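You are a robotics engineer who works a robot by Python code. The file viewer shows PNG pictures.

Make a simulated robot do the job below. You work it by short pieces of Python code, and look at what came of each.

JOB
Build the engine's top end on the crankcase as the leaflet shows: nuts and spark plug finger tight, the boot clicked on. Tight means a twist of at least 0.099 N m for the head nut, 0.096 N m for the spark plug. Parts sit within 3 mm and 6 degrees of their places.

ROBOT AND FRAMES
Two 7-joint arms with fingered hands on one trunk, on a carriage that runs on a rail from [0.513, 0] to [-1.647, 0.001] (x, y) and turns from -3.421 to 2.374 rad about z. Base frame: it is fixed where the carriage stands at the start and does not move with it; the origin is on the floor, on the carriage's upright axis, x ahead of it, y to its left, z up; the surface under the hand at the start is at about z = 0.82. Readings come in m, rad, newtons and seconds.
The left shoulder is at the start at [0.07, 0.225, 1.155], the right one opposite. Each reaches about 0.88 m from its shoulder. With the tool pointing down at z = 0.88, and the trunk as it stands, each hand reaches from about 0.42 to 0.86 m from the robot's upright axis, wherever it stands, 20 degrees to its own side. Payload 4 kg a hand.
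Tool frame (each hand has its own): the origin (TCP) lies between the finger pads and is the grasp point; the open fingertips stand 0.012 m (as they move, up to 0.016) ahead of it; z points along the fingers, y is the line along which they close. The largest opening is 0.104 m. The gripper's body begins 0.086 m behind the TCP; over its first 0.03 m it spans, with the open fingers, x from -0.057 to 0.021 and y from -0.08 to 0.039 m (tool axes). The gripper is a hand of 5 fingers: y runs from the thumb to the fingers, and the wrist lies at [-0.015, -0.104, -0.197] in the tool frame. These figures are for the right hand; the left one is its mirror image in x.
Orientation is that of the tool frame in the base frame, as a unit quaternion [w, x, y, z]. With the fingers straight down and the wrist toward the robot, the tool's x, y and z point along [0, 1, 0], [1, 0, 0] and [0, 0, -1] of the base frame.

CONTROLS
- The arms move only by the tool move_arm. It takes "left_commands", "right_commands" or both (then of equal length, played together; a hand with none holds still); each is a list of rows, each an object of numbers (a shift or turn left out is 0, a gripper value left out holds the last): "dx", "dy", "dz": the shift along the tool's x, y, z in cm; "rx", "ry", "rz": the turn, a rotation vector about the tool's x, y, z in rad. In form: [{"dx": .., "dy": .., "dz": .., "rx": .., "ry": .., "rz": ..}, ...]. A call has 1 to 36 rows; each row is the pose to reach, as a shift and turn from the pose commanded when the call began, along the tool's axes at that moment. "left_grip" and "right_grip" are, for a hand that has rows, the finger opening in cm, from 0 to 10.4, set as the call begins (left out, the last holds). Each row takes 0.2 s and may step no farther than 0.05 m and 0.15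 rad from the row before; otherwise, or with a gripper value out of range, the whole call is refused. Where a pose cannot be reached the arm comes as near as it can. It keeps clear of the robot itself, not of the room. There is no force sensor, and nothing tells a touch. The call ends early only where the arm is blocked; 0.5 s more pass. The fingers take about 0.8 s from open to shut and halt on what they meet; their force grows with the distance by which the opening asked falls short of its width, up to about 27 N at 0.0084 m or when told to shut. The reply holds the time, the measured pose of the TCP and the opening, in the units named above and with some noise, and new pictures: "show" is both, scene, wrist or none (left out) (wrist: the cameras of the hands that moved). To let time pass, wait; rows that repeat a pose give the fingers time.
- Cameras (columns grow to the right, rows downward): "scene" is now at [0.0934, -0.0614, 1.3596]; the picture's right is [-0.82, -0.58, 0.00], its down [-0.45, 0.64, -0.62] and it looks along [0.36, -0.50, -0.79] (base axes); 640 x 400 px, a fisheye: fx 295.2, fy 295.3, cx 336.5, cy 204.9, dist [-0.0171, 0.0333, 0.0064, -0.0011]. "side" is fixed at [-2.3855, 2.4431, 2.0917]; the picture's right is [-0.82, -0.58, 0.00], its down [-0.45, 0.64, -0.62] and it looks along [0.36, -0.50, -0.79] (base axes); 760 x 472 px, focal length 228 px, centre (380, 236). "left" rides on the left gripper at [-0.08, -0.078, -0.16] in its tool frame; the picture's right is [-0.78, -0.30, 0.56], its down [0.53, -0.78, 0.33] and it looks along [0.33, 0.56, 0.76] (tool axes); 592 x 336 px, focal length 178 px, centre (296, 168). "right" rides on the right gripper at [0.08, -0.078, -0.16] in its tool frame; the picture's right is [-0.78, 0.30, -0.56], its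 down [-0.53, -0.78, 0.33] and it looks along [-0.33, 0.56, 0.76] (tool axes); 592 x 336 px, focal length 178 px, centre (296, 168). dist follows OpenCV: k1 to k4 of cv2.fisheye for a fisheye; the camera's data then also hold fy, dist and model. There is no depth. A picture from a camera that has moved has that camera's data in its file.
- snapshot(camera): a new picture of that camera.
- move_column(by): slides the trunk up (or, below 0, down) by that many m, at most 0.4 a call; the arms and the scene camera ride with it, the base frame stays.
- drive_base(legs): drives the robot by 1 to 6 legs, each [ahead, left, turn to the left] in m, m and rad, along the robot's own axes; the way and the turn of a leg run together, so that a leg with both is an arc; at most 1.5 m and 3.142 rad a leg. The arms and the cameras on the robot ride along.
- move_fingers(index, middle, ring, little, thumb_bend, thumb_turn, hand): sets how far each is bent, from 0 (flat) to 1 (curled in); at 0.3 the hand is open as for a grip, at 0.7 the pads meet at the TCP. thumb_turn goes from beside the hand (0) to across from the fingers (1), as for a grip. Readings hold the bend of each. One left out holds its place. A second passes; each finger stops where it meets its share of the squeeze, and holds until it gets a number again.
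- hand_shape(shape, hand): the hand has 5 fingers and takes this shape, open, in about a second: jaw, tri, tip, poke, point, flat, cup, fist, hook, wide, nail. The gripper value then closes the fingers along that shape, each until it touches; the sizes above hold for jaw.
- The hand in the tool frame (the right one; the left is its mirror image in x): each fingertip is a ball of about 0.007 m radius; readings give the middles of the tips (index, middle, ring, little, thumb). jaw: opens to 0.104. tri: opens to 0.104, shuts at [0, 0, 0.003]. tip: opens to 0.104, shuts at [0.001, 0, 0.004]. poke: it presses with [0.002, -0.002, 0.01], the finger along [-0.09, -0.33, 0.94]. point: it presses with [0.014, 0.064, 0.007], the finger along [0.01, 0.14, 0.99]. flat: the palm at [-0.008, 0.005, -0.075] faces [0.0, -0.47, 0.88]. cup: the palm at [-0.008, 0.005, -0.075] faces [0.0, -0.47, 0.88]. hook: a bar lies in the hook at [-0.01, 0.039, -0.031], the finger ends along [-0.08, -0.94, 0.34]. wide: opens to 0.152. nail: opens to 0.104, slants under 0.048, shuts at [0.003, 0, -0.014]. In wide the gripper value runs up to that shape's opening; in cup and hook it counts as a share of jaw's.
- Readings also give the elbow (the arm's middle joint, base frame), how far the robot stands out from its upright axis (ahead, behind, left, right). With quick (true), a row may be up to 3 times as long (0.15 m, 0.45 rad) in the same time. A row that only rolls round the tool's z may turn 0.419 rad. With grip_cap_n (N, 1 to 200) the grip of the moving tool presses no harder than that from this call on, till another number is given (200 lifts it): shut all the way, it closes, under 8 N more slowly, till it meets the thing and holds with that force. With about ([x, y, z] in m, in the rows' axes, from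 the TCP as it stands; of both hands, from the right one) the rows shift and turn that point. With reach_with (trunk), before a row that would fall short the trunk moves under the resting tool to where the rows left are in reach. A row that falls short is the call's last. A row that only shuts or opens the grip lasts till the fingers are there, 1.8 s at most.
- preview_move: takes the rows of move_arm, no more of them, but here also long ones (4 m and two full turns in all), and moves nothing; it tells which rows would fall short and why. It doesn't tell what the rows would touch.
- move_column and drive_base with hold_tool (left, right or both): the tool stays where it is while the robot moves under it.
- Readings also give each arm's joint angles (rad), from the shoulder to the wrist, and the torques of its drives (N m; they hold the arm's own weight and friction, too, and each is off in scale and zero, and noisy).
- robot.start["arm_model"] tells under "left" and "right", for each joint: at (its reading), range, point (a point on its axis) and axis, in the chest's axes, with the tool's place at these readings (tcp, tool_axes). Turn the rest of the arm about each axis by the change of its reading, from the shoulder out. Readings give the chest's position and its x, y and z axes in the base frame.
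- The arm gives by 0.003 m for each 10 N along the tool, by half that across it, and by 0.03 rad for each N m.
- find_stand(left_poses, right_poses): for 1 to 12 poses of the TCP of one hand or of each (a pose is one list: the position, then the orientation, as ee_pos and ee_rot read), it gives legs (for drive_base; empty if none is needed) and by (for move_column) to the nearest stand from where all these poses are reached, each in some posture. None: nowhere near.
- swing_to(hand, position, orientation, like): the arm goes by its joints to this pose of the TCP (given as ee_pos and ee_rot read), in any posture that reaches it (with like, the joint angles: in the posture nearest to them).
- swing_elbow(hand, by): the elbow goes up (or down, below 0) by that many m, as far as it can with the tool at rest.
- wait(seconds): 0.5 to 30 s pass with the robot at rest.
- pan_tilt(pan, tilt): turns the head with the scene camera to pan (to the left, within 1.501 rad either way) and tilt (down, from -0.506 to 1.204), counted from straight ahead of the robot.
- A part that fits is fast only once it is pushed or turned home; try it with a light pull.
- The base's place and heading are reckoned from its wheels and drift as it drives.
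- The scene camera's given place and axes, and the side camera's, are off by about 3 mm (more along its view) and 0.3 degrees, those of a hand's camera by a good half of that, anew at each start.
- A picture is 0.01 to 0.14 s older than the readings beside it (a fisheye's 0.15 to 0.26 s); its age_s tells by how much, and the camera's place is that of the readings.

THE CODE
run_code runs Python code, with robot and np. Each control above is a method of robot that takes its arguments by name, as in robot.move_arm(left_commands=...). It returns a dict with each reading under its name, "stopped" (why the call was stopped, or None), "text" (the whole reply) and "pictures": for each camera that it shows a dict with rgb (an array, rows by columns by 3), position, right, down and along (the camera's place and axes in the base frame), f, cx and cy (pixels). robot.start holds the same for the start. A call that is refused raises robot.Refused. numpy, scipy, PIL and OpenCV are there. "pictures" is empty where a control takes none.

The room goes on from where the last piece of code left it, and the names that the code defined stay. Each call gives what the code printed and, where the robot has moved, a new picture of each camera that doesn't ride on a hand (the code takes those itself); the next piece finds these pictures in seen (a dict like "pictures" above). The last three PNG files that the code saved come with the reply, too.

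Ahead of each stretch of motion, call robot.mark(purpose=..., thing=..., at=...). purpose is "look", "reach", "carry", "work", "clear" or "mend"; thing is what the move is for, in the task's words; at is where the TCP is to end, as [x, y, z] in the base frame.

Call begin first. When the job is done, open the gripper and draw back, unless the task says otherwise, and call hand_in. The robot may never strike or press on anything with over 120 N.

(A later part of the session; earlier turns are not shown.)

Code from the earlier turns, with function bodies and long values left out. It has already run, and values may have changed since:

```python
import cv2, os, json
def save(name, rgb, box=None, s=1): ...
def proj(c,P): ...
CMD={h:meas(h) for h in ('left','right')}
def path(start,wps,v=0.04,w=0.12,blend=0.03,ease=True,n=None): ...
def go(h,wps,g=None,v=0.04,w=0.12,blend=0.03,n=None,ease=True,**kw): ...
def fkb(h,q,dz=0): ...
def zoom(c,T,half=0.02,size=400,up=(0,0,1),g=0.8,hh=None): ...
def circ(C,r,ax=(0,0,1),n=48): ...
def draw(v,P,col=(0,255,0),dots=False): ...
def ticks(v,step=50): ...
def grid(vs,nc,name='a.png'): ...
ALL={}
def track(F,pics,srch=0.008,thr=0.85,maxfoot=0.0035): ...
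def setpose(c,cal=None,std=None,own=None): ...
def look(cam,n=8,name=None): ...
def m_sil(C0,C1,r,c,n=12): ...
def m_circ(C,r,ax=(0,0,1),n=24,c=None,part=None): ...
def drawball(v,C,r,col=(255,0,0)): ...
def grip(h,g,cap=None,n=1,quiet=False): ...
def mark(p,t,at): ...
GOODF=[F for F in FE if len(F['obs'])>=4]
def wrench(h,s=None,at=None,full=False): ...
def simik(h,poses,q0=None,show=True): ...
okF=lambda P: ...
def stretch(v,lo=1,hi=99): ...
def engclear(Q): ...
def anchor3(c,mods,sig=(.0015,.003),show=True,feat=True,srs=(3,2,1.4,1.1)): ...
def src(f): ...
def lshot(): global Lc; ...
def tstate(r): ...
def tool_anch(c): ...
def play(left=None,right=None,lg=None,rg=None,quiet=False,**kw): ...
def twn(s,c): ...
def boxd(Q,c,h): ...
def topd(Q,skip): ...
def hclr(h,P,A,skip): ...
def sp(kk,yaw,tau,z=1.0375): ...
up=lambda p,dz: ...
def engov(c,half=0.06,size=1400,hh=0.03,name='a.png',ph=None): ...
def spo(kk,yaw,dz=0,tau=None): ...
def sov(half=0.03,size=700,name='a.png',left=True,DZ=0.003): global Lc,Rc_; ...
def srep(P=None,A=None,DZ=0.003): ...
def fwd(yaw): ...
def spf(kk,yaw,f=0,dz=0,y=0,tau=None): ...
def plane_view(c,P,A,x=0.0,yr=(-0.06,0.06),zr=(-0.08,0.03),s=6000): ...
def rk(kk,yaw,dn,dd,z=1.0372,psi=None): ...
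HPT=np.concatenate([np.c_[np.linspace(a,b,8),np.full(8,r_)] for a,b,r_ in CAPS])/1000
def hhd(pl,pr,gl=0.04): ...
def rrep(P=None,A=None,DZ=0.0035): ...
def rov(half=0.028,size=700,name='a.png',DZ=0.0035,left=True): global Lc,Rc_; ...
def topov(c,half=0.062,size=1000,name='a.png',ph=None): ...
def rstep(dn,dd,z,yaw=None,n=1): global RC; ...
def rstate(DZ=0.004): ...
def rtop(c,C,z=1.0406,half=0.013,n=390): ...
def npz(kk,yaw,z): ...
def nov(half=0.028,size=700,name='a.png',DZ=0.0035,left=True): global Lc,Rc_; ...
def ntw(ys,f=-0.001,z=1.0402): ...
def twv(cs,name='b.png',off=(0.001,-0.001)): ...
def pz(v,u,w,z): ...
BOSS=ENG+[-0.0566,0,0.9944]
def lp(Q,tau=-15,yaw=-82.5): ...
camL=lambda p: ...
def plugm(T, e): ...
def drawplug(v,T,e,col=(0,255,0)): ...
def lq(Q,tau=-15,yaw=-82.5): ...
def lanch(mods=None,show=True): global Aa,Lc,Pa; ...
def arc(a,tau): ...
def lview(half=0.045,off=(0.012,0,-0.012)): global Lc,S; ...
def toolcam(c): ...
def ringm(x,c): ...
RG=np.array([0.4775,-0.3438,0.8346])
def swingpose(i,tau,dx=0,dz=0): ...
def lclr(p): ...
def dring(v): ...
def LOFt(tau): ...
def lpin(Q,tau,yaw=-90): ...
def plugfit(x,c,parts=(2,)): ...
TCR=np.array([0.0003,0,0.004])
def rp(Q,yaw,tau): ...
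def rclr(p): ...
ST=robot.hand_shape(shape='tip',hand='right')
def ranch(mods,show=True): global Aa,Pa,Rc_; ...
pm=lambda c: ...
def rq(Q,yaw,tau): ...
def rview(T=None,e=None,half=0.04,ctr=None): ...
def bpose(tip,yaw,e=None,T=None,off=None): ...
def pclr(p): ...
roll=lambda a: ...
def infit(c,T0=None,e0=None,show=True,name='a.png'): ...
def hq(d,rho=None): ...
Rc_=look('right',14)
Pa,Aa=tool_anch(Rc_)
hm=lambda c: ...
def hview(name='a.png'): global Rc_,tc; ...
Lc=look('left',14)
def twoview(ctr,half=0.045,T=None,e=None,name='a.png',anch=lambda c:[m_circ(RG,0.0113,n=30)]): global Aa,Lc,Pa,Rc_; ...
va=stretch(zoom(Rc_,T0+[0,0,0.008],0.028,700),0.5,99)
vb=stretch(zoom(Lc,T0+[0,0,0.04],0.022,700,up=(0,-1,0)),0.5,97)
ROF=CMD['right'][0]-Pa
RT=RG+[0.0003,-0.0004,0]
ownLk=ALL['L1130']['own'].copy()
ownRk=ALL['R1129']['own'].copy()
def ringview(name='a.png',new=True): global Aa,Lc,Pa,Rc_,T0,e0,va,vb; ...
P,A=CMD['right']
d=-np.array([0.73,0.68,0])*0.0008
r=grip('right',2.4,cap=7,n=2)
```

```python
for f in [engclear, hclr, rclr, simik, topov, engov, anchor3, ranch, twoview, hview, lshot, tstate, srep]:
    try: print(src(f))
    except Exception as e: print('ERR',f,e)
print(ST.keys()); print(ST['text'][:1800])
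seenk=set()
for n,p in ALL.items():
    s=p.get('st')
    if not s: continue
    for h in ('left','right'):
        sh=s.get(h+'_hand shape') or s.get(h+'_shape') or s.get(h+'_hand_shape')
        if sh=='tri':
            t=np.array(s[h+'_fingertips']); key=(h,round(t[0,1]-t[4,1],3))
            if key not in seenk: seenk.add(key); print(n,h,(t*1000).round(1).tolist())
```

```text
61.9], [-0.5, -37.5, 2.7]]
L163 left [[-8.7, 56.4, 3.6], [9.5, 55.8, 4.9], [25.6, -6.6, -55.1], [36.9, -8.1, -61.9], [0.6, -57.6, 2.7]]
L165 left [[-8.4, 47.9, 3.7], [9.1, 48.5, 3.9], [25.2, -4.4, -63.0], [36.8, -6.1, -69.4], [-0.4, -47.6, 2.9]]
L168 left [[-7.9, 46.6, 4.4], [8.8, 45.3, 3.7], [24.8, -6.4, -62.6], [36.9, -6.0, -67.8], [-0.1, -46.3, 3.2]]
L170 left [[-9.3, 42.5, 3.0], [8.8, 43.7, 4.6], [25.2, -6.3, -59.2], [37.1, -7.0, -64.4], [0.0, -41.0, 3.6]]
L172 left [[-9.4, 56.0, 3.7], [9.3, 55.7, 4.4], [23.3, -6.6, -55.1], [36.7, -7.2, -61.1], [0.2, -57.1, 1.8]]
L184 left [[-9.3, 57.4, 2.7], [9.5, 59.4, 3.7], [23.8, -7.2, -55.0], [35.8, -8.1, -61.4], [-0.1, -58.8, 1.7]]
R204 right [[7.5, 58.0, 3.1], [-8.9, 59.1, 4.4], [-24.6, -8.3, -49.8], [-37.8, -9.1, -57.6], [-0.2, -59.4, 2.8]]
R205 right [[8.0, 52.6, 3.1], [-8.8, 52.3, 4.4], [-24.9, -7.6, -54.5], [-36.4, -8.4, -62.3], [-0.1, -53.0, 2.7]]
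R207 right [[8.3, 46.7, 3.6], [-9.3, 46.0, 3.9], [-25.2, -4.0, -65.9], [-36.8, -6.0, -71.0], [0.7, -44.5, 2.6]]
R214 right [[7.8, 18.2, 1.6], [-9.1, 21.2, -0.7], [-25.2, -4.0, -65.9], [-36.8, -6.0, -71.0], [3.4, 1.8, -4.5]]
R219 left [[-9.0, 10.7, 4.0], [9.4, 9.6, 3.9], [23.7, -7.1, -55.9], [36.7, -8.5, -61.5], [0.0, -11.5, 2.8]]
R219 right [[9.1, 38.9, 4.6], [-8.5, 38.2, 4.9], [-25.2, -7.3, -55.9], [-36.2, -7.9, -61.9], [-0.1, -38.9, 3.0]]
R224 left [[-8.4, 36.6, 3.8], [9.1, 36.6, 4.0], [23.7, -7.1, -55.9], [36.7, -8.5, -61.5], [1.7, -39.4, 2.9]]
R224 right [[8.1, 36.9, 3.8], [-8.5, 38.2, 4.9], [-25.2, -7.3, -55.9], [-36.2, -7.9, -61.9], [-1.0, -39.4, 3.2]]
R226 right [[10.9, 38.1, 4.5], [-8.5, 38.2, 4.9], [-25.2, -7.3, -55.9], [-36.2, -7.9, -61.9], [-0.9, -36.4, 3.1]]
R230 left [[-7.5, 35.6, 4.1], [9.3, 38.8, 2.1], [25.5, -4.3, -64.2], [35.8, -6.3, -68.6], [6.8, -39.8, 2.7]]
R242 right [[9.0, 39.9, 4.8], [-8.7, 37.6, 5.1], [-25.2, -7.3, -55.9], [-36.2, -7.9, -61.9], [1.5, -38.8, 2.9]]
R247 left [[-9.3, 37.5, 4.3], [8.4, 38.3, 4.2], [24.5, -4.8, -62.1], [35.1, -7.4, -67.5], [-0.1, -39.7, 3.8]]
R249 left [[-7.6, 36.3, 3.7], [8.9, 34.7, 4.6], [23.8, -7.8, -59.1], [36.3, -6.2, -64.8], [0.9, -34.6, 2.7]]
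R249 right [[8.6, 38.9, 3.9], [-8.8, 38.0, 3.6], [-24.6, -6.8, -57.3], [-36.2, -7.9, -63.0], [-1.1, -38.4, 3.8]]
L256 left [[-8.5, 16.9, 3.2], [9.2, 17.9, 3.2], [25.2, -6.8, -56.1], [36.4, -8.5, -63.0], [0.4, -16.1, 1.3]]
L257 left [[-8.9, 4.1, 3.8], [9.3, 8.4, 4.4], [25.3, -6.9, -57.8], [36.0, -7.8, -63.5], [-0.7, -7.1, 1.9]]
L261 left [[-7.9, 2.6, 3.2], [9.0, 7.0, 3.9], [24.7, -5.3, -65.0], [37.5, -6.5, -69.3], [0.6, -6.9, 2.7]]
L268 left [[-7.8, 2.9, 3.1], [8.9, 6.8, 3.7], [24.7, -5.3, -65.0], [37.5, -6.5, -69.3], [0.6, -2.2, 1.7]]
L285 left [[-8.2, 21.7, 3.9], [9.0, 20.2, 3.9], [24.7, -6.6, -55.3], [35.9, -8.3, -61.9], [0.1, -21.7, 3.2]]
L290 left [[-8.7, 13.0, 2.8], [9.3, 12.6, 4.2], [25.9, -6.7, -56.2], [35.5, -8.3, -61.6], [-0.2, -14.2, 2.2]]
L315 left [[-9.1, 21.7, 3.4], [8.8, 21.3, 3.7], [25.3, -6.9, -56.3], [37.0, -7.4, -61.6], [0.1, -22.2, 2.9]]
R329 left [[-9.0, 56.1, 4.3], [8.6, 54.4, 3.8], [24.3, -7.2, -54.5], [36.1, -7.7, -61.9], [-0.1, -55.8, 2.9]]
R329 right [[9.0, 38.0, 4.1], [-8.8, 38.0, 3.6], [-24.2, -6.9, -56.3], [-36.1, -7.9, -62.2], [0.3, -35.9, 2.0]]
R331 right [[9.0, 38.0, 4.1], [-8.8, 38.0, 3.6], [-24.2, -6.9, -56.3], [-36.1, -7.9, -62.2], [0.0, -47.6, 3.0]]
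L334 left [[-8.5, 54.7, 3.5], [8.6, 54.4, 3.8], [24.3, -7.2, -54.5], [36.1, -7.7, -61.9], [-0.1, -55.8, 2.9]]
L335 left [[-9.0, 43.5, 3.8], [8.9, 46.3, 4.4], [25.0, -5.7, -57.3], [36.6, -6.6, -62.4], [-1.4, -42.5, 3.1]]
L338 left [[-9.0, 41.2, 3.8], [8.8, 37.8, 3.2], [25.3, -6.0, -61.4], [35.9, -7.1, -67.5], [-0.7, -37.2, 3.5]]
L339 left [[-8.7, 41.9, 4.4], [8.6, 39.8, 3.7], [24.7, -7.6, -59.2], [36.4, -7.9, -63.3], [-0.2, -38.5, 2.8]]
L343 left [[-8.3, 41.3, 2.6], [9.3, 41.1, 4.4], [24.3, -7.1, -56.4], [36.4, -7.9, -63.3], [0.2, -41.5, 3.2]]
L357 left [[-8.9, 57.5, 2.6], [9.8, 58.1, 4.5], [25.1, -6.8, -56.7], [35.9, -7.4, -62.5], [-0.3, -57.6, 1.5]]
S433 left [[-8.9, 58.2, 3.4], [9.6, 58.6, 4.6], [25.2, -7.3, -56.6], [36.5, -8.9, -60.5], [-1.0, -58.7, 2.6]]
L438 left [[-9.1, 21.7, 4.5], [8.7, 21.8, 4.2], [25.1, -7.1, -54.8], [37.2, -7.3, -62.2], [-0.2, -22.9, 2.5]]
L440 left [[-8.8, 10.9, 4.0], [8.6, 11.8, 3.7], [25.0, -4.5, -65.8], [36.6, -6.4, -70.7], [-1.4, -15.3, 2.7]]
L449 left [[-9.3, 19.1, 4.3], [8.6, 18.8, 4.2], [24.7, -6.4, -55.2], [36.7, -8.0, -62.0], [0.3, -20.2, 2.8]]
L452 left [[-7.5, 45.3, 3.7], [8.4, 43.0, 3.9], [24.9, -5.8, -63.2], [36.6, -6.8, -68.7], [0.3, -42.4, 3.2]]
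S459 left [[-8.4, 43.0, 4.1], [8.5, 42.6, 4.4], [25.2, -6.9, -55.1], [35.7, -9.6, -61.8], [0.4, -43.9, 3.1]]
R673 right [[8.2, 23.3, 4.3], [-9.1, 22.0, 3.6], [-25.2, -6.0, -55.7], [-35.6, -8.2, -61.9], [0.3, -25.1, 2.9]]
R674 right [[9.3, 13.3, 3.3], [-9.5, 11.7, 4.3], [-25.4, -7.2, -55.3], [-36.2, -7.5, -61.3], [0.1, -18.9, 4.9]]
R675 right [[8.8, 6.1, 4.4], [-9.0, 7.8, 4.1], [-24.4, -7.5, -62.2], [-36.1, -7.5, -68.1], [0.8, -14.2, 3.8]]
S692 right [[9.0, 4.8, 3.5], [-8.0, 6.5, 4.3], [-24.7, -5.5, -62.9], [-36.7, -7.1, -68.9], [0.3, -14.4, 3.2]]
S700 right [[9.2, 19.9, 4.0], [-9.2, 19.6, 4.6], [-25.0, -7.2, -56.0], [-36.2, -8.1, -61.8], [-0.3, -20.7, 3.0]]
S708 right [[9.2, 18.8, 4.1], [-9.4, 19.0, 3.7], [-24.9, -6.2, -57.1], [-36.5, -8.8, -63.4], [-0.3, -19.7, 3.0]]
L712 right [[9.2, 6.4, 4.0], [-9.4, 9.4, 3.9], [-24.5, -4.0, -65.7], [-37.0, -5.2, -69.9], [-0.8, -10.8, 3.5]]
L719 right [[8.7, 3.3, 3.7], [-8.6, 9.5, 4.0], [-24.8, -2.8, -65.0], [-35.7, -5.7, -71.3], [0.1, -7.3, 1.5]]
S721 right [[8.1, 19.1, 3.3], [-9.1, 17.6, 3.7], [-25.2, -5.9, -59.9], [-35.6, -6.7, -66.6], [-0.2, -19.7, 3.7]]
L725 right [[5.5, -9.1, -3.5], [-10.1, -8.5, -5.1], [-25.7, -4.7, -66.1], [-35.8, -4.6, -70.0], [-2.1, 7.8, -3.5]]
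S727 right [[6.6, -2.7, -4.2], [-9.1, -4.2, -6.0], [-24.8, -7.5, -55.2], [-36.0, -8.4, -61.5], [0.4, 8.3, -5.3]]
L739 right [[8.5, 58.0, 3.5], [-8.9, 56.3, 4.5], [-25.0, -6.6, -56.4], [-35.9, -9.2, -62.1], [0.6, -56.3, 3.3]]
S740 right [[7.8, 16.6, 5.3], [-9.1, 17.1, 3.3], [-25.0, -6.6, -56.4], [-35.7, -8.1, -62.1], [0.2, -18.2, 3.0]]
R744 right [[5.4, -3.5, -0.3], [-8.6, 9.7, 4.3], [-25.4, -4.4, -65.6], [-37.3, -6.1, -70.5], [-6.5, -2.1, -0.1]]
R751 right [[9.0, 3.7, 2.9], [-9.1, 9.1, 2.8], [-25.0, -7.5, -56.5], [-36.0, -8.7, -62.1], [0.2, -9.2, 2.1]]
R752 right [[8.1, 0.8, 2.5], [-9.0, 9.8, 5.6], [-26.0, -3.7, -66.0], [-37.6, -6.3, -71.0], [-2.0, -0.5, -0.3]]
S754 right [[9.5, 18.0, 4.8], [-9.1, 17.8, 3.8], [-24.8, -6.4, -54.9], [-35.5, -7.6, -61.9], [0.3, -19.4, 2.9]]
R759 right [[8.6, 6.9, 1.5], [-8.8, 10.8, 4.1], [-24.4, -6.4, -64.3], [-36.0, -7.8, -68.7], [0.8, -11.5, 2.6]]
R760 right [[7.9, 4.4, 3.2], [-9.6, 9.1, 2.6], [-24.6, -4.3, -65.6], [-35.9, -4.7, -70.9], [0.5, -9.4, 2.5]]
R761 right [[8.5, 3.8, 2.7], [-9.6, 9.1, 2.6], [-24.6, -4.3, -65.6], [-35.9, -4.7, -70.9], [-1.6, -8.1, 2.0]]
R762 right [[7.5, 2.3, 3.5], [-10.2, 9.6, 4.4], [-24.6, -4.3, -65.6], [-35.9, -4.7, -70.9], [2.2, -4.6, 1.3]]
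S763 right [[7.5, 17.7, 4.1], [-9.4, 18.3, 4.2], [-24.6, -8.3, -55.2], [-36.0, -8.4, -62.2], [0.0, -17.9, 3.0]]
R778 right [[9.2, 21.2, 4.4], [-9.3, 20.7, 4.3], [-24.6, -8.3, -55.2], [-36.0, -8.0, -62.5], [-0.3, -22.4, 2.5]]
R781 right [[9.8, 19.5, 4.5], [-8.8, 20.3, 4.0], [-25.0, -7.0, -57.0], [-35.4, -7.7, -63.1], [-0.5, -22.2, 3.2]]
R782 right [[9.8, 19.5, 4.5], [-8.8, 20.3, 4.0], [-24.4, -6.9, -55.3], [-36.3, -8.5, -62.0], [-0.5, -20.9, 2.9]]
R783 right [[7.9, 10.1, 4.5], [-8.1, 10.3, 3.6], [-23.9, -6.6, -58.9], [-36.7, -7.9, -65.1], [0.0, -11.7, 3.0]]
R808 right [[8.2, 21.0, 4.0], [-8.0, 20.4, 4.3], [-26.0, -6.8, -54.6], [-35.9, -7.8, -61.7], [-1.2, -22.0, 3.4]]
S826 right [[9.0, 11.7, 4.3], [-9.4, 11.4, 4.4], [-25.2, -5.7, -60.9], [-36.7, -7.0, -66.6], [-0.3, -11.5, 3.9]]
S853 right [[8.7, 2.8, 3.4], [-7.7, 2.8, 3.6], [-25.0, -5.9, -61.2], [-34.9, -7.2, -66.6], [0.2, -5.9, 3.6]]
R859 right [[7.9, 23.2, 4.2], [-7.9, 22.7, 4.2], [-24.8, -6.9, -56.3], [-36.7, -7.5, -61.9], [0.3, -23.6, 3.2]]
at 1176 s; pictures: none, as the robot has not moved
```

```python
cand=[]
for n,p in ALL.items():
    if p.get('cam') not in('left','right'): continue
    pos=np.array(p['position']); d=BOSS-pos; dist=np.linalg.norm(d)
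    if pos[0]<0.31 and dist<0.3 and d@np.array(p['along'])/dist>0.6 and p['st']['t']>700: cand.append((n,round(p['st']['t']),pos.round(3).tolist(),round(dist,3),np.abs(p.get('own',np.zeros(6))).sum()>0))
print(len(cand)); 
for c_ in cand[::max(1,len(cand)//40)]: print(c_)
```

```text
102
('R750', 703, [0.215, -0.427, 1.202], np.float64(0.226), np.True_)
('R752', 706, [0.224, -0.374, 1.206], np.float64(0.237), np.False_)
('R758', 708, [0.217, -0.417, 1.203], np.float64(0.227), np.False_)
('R760', 711, [0.221, -0.39, 1.203], np.float64(0.231), np.False_)
('R762', 712, [0.23, -0.366, 1.204], np.float64(0.236), np.False_)
('R767', 714, [0.233, -0.367, 1.213], np.float64(0.243), np.True_)
('R776', 720, [0.226, -0.451, 1.201], np.float64(0.22), np.False_)
('R792', 737, [0.31, -0.558, 1.215], np.float64(0.246), np.False_)
('R825', 805, [0.25, -0.559, 1.212], np.float64(0.248), np.False_)
('R841', 852, [0.219, -0.47, 1.204], np.float64(0.226), np.False_)
('R890', 923, [0.309, -0.495, 1.213], np.float64(0.223), np.False_)
('R915', 973, [0.287, -0.389, 1.205], np.float64(0.219), np.False_)
('R925', 986, [0.304, -0.475, 1.206], np.float64(0.214), np.False_)
('R929', 989, [0.307, -0.478, 1.202], np.float64(0.21), np.False_)
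('R934', 993, [0.306, -0.474, 1.218], np.float64(0.225), np.False_)
('R945', 1006, [0.284, -0.399, 1.214], np.float64(0.226), np.False_)
('R949', 1007, [0.288, -0.455, 1.206], np.float64(0.212), np.False_)
('R953', 1010, [0.292, -0.449, 1.216], np.float64(0.222), np.False_)
('R957', 1014, [0.292, -0.403, 1.203], np.float64(0.214), np.False_)
('R961', 1018, [0.296, -0.425, 1.216], np.float64(0.223), np.False_)
('R965', 1020, [0.289, -0.43, 1.217], np.float64(0.224), np.False_)
('R969', 1021, [0.286, -0.434, 1.216], np.float64(0.222), np.False_)
('R973', 1023, [0.285, -0.438, 1.216], np.float64(0.223), np.False_)
('R977', 1024, [0.274, -0.452, 1.217], np.float64(0.224), np.False_)
('R981', 1025, [0.287, -0.435, 1.217], np.float64(0.224), np.False_)
('R985', 1033, [0.299, -0.455, 1.216], np.float64(0.222), np.False_)
('R989', 1034, [0.288, -0.462, 1.218], np.float64(0.224), np.False_)
('R993', 1036, [0.284, -0.467, 1.218], np.float64(0.225), np.False_)
('R997', 1037, [0.281, -0.47, 1.217], np.float64(0.225), np.False_)
('R1001', 1042, [0.282, -0.47, 1.218], np.float64(0.225), np.False_)
('R1005', 1047, [0.286, -0.447, 1.197], np.float64(0.203), np.False_)
('R1009', 1047, [0.286, -0.447, 1.197], np.float64(0.203), np.False_)
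('R1013', 1048, [0.278, -0.45, 1.198], np.float64(0.204), np.False_)
('R1017', 1050, [0.273, -0.452, 1.198], np.float64(0.206), np.False_)
('R1021', 1053, [0.269, -0.455, 1.199], np.float64(0.207), np.False_)
('R1025', 1056, [0.196, -0.468, 1.085], np.float64(0.14), np.False_)
('R1029', 1060, [0.193, -0.463, 1.068], np.float64(0.13), np.False_)
('R1033', 1063, [0.201, -0.389, 1.071], np.float64(0.139), np.False_)
('R1053', 1084, [0.292, -0.522, 1.187], np.float64(0.206), np.False_)
('R1056', 1085, [0.284, -0.503, 1.188], np.float64(0.202), np.False_)
('R1058', 1086, [0.282, -0.483, 1.189], np.float64(0.199), np.False_)
('R1061', 1088, [0.284, -0.469, 1.19], np.float64(0.197), np.False_)
('R1064', 1089, [0.286, -0.447, 1.188], np.float64(0.195), np.False_)
('R1081', 1109, [0.298, -0.581, 1.189], np.float64(0.235), np.False_)
('R1083', 1110, [0.269, -0.567, 1.19], np.float64(0.23), np.False_)
('R1086', 1111, [0.247, -0.549, 1.189], np.float64(0.225), np.False_)
('R1090', 1115, [0.271, -0.507, 1.186], np.float64(0.203), np.False_)
('R1092', 1118, [0.228, -0.455, 1.187], np.float64(0.206), np.False_)
('R1094', 1120, [0.223, -0.422, 1.187], np.float64(0.21), np.False_)
('R1097', 1121, [0.227, -0.392, 1.188], np.float64(0.215), np.False_)
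('R1100', 1122, [0.234, -0.371, 1.187], np.float64(0.219), np.False_)
at 1176 s; pictures: none, as the robot has not moved
```

```python
vs=[]
for n in ['R1021','R1029','R1033','R1100']:
    c=ALL[n]; v=stretch(zoom(c,BOSS+[0.01,0,0.022],0.055,700),0.5,99.5); ticks(v,50)
    drawplug(v,BOSS-[0,0,0.0124],np.array([0,0,-1.])); draw(v,circ(BOSS,0.005,np.array([0,0,1.]),16),(255,0,0),True); vs.append(v)
grid(vs,2,'a.png')
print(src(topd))
```

```text
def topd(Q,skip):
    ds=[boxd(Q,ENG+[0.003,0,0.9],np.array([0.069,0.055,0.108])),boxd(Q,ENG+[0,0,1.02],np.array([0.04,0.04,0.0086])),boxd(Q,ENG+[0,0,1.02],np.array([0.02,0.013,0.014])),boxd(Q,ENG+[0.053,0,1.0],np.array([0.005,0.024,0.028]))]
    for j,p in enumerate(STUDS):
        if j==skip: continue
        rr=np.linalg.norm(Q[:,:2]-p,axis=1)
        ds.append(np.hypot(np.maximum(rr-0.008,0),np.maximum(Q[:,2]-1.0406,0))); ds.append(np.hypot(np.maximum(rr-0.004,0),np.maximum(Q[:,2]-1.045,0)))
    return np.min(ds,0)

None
at 1176 s; pictures: a.png
```

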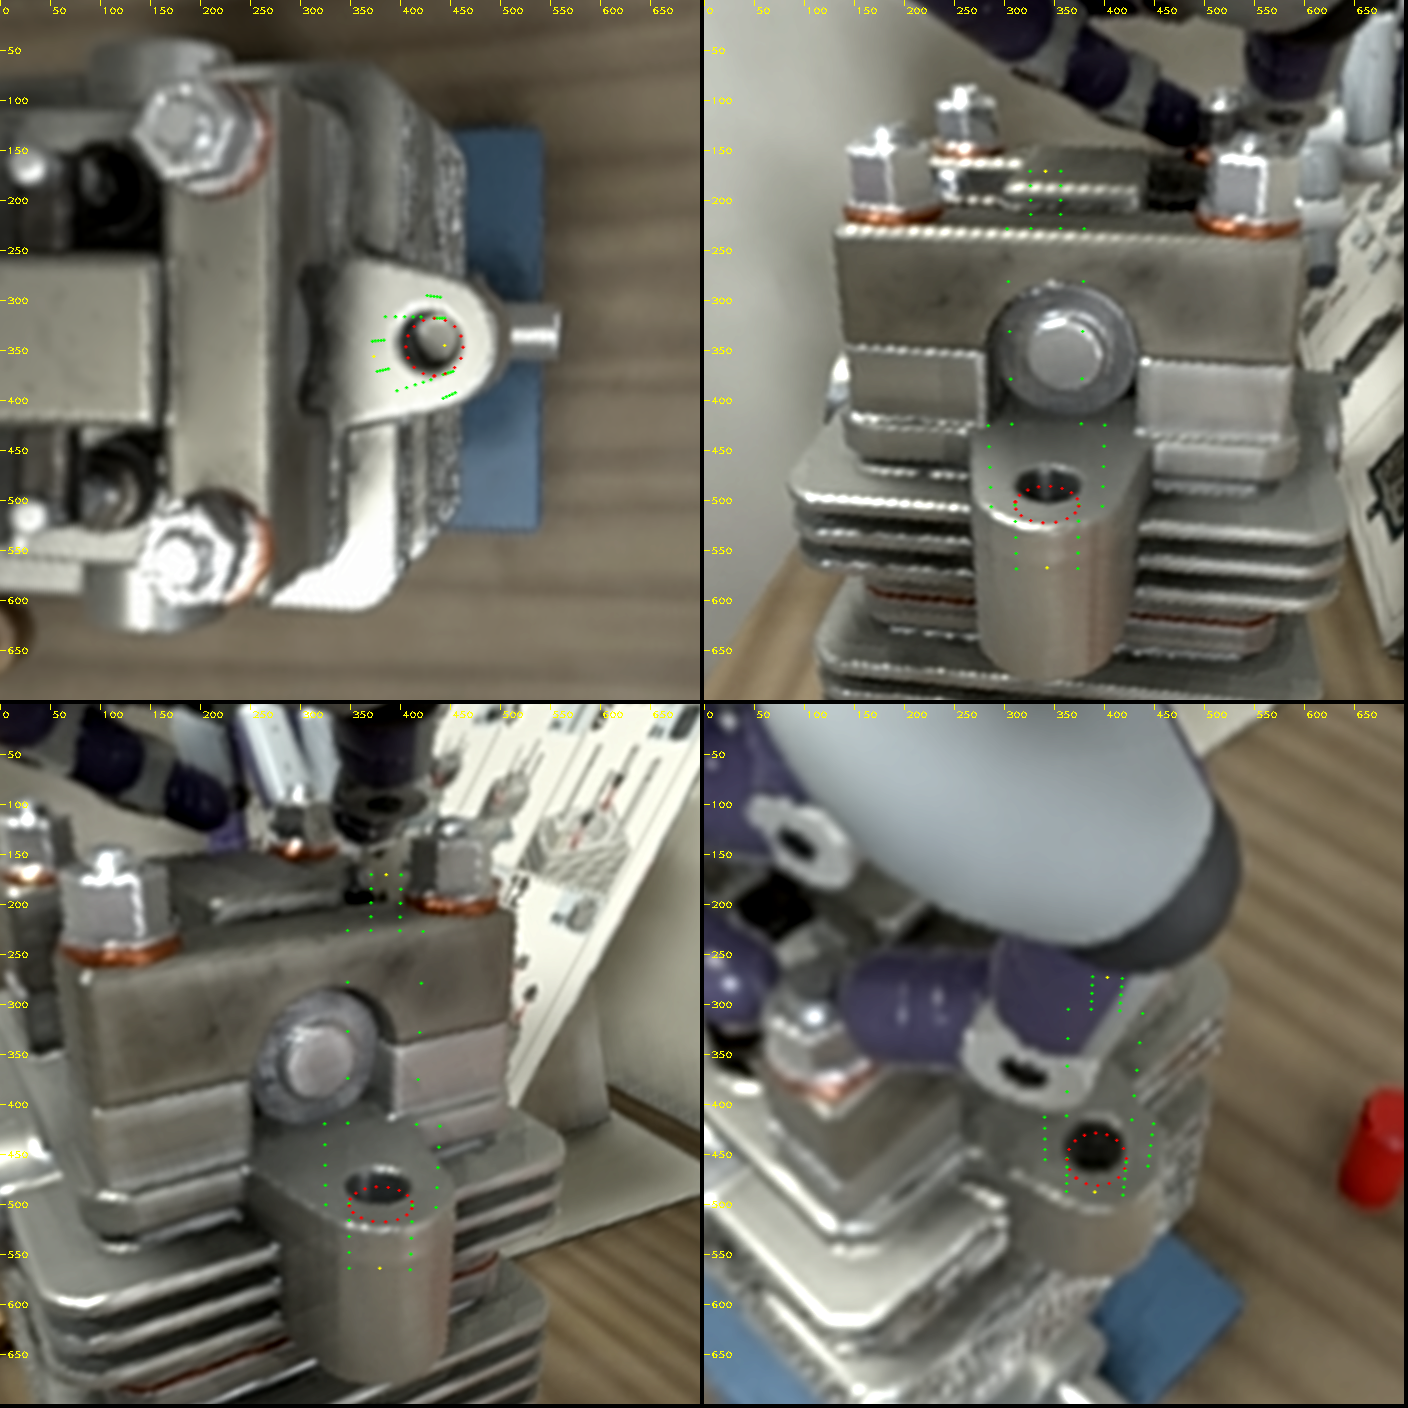

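```python
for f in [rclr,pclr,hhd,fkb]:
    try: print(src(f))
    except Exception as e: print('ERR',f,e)
print(TCR,HPT.shape,(HPT[::4]*1000).round(0).tolist())
Qh=np.r_[RT[:2],0.8445]
for yw in (-12,48):
    p=path(CMD['right'],[rq(Qh,yw,-45)],n=6); o=simik('right',p,show=False); print(yw,o[-1].round(2))
    P,A=p[-1]; W=P+A@[-0.015,-0.104,-0.197]; C=P+A@[0.08,-0.078,-0.16]; print(' wrist',W,round(engclear(W),3),'cam',C,round(engclear(C),3))
```

```text
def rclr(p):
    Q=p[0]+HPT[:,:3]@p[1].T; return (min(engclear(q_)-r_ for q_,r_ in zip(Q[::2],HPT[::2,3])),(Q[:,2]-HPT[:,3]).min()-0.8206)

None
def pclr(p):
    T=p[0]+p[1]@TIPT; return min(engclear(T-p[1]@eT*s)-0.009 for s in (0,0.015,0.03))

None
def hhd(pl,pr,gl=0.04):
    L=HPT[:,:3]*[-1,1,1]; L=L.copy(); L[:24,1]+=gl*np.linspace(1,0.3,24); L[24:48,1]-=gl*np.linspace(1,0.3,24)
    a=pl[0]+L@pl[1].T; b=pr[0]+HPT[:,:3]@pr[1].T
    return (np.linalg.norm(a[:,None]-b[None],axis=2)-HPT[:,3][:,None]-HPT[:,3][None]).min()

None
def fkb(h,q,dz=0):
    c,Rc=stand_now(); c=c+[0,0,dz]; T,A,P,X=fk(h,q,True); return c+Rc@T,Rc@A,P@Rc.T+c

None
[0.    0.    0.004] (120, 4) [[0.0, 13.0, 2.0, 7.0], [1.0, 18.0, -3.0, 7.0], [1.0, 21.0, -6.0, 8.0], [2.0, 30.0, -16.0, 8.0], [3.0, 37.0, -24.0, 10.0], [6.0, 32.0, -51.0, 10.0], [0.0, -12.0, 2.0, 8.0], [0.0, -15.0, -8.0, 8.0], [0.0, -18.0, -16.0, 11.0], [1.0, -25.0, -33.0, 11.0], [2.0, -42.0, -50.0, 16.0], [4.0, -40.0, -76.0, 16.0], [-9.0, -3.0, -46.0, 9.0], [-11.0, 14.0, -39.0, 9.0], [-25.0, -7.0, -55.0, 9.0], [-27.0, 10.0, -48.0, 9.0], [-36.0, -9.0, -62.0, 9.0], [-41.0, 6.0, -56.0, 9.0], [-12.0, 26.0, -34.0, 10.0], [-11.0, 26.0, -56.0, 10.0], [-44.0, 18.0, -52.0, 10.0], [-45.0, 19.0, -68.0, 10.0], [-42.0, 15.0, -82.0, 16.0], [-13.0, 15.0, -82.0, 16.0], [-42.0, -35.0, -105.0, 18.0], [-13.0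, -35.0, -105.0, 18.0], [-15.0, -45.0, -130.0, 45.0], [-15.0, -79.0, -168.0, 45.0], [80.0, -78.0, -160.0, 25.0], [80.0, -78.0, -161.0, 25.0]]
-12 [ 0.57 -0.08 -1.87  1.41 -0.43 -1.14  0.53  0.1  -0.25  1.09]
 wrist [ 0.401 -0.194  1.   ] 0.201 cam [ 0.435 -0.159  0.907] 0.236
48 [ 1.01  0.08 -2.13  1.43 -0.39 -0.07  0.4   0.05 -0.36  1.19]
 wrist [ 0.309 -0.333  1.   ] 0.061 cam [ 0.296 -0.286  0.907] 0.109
at 1176 s; pictures: none, as the robot has not moved
```

```python
P1,A1=rq(Qh+[0,0,0.001],-12,-45)
print(CMD['right'][0]+CMD['right'][1]@TCR-ROF-Qh)
mid=rq(Qh+[0,0,0.002],4,-45)
mark('reach','spark plug',P1)
r=go('right',[mid,(P1,A1)],g=3.0,v=0.02,w=0.11,blend=0.004)
def hexview(name='a.png',new=True,half=0.028):
    global va,vb,Rc_,Lc,Pa,Aa
    if new: Rc_=look('right',14); Lc=look('left',14)
    Rc_['own']=ownRk.copy(); setpose(Rc_); Lc['own']=ownLk.copy(); setpose(Lc); Pa,Aa=tool_anch(Rc_)
    va=stretch(zoom(Rc_,RG+[0,0,0.010],half,700),0.5,99); ticks(va,50); vb=stretch(zoom(Lc,RG+[0,0,0.02],0.04,700,up=(0,-1,0)),0.5,99); ticks(vb,50)
    tp=Pa+np.array(ST['right_fingertips'])[[0,4]]@Aa.T
    for v in (va,vb):
        dring(v); drawplug(v,RG-[0,0,0.0124],np.array([0,0,-1.])); drawball(v,tp[0],0.0068); drawball(v,tp[1],0.0083); draw(v,np.array([Pa+Aa@TCR]),(255,0,255),True)
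    grid([va,vb],2,name); print(ST['t'],((Pa+Aa@TCR-RG)*1000).round(1),wrench('right').round(1),(np.array(ST['right_fingertips'])[[0,4]]*1000).round(1).tolist())
hexview()
```

```text
[0.002 0.006 0.002]
t 1177.8 stopped: None
  right [ 0.476 -0.34   0.849] err [-0.3  0.7 -2.5] [ 0.2  0.4 -0.1] gap 0.0266 F [-0.3 -0.3 -0. ] q [0.5, -0.06, -1.77, 1.41, -0.48, -1.1, 0.44]
1177.8 [-4.  -0.3 10.6] [-0.3 -0.3 -0. ] [[1.1, 21.7, 5.1], [-0.3, -23.4, 2.4]]
at 1178 s; pictures: scene, side, a.png
```

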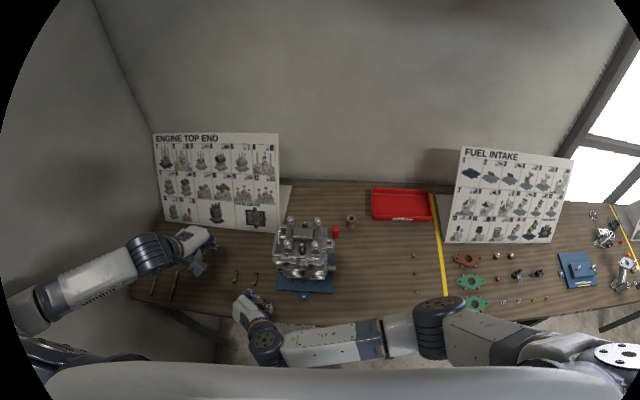

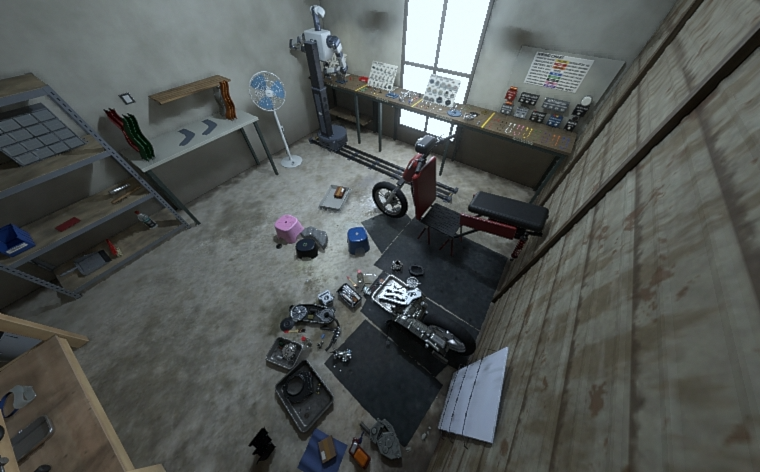

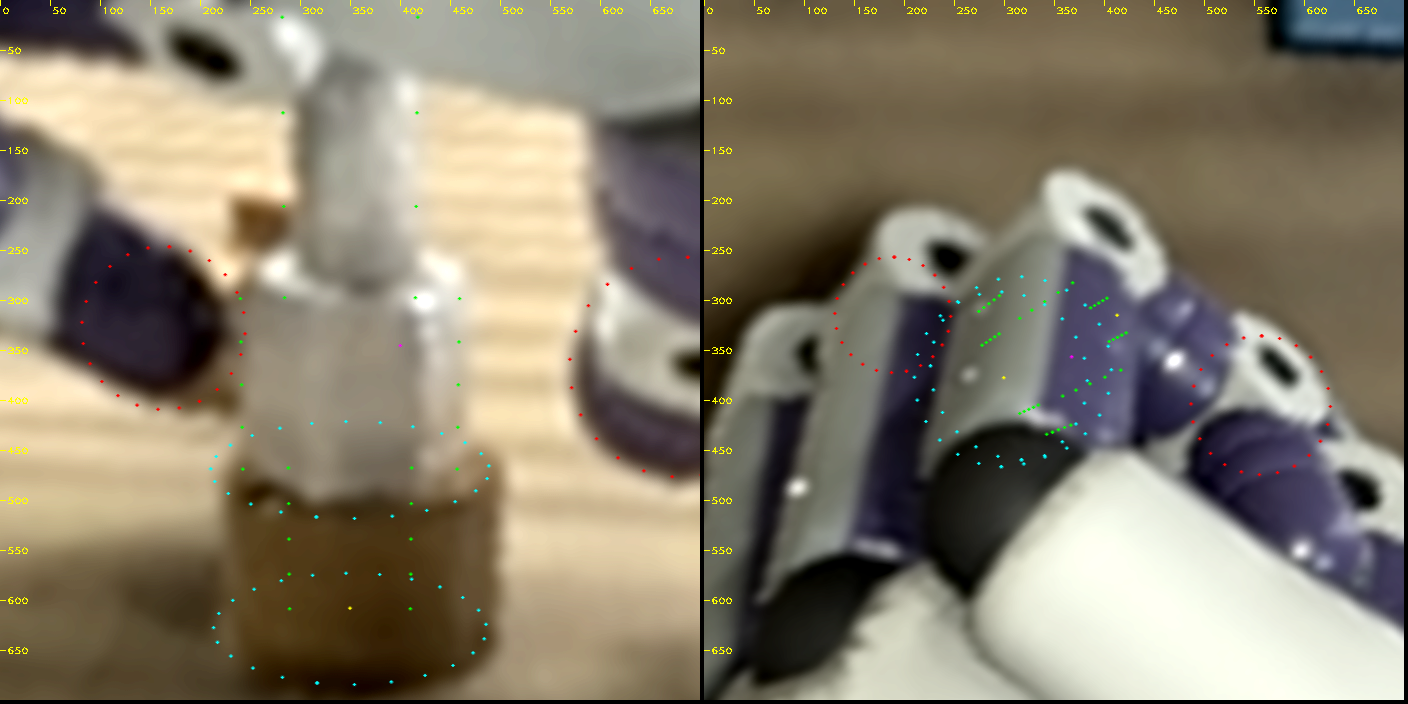

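```python
im=cv2.resize(np.clip(Rc_['rgb'],0,255).astype(np.uint8),None,fx=2.2,fy=2.2,interpolation=cv2.INTER_CUBIC); save('a.png',im)
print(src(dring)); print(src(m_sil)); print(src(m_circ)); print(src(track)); print(len(GOODF), ownRk*1000, ownLk*1000)
c=dict(Rc_); 
for F in GOODF:
    if okF(F['P']): continue
    ob=track(F,[c],srch=0.006,thr=0.8,maxfoot=0.004)
    if len(ob)==2: print(F['P'].round(3),(ob[1][1]-proj(c,F['P'][None])[0]).round(2))
```

```text
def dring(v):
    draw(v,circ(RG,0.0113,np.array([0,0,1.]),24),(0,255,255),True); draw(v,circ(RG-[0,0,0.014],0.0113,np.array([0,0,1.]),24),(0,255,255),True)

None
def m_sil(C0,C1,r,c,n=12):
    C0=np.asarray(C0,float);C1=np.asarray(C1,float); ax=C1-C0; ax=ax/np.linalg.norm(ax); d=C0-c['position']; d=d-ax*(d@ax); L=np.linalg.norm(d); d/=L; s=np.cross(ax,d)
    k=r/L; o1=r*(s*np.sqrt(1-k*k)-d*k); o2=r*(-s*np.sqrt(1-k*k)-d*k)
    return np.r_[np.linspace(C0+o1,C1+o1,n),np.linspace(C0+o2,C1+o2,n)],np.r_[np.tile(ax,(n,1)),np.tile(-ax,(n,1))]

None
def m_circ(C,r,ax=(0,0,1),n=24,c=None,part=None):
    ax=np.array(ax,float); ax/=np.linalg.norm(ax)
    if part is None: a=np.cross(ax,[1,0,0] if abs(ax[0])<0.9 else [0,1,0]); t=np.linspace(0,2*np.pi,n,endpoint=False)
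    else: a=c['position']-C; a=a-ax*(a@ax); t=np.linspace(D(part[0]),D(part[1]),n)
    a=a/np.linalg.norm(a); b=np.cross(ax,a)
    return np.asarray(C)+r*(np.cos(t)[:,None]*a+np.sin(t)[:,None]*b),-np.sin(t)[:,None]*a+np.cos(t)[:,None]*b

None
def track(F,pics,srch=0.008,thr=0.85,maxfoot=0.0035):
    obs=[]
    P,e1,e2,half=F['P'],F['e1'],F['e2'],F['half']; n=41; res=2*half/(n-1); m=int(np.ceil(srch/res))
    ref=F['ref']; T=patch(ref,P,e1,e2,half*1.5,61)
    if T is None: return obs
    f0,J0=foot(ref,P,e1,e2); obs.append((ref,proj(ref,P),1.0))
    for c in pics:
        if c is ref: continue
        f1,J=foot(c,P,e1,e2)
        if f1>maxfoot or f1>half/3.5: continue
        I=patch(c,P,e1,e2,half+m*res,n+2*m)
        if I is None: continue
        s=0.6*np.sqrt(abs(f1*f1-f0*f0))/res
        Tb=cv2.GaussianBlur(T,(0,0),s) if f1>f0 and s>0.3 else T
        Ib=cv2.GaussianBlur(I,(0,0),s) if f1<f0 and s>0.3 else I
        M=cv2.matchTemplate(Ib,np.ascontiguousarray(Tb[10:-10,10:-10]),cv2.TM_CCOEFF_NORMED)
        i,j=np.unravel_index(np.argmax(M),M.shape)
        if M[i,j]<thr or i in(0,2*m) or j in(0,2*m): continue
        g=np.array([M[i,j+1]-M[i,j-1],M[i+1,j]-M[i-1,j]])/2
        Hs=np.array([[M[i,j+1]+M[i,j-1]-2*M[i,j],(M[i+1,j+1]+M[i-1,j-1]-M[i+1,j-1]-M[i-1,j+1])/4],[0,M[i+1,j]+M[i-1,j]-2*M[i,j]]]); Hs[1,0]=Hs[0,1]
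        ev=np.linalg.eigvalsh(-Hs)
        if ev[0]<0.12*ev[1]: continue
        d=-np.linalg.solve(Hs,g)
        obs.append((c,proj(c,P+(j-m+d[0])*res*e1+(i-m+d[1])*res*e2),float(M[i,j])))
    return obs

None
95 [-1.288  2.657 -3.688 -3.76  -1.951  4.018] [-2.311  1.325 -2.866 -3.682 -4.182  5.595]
at 1178 s; pictures: a.png
```

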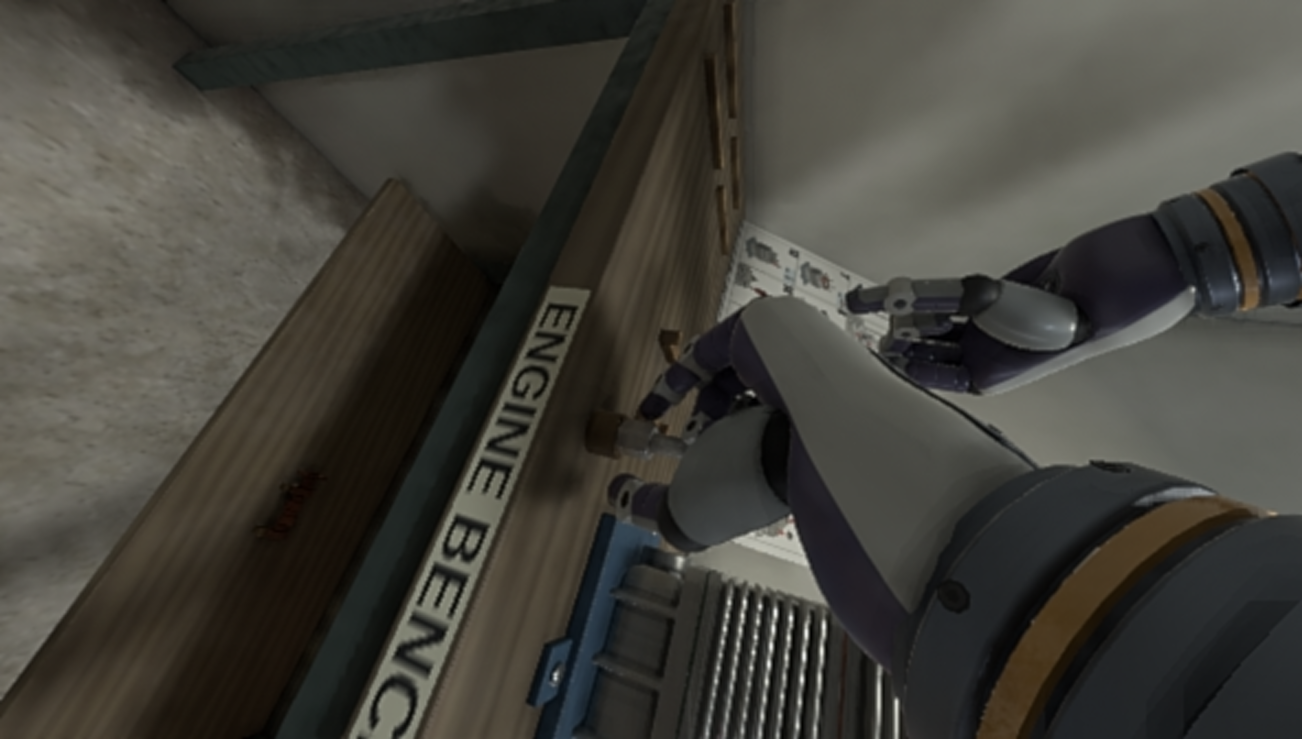

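```python
P,A=CMD['right']; d=np.array([0.0033,0.0010,-0.0005])
r=play(right=[(P+d*0.6,A),(P+d,A)],quiet=True)
r=grip('right',0,cap=5,n=3); hexview()
```

```text
t 1180.4 stopped: None
  right [ 0.48 -0.34  0.85] err [ 0.  -0.2 -1.5] [0.1 0.3 0.1] gap 0.0082 F [-2.4  0.2  0.3] q [0.45, -0.06, -1.71, 1.39, -0.52, -1.07, 0.39]
   tips [[0.0006, 0.0118, 0.0043], [-0.0094, -0.0031, -0.0539], [-0.0254, -0.0071, -0.0627], [-0.0362, -0.0068, -0.0683], [0.0003, -0.0147, 0.0027]]
1180.4 [-0.1 -1.  10.5] [-2.4  0.2  0.3] [[0.6, 11.8, 4.3], [0.3, -14.7, 2.7]]
at 1180 s; pictures: scene, side, a.png
```

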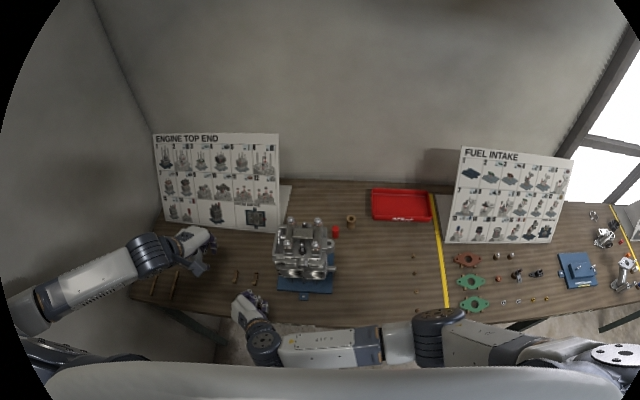

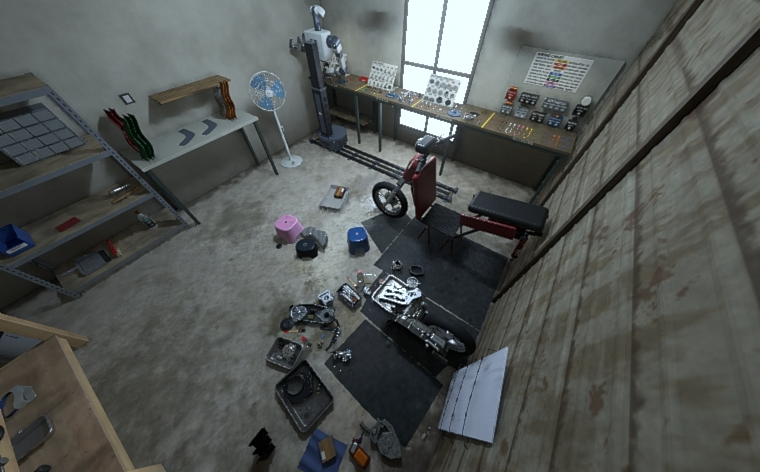

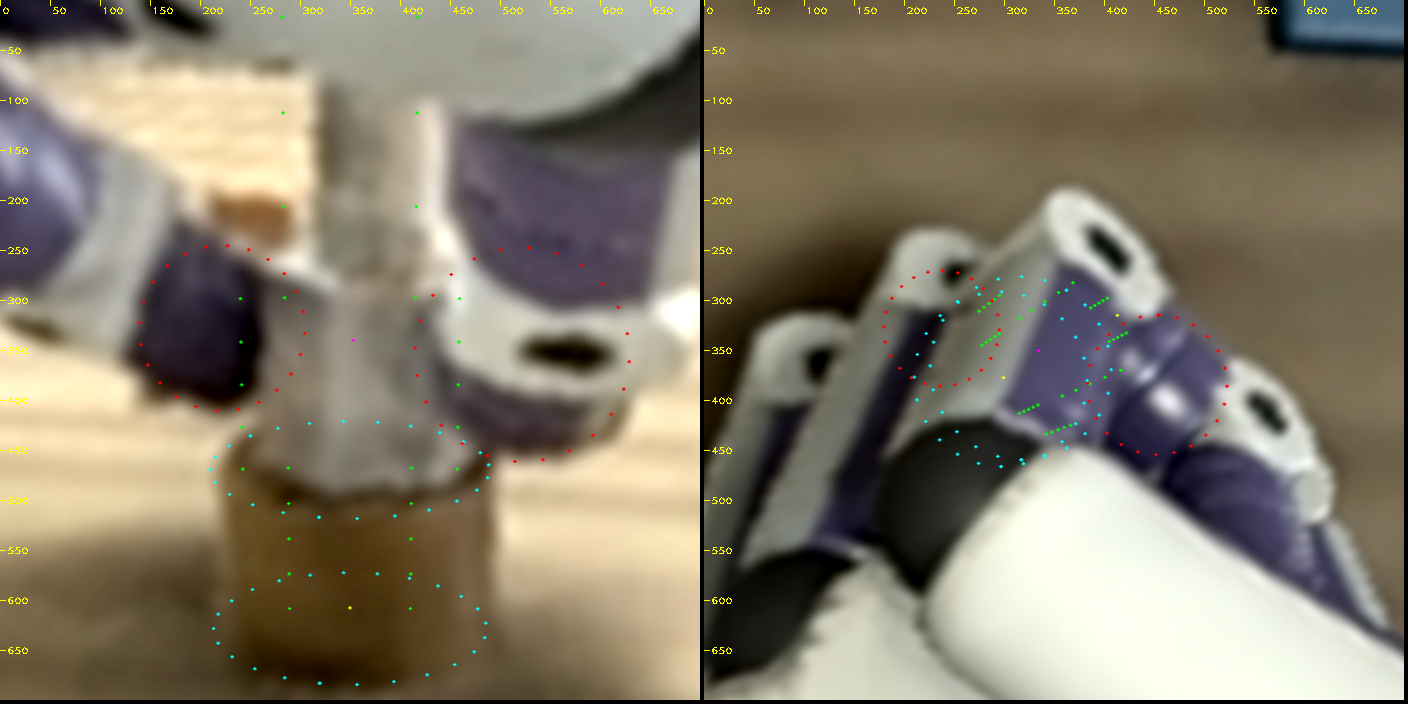

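```python
P,A=CMD['right']
mark('carry','spark plug',BOSS+[0,0,0.02])
r=play(right=[(P+[0.0003,0,z],A) for z in (0.002,0.006,0.011,0.016,0.020)],rg=0,grip_cap_n=7,quiet=True); hexview(half=0.04)
```

```text
1181.8 [ 0.5  1.8 28.7] [-0.2 -0.8 -0.2] [[0.6, 11.8, 4.3], [0.3, -14.7, 2.7]]
at 1182 s; pictures: scene, side, a.png
```

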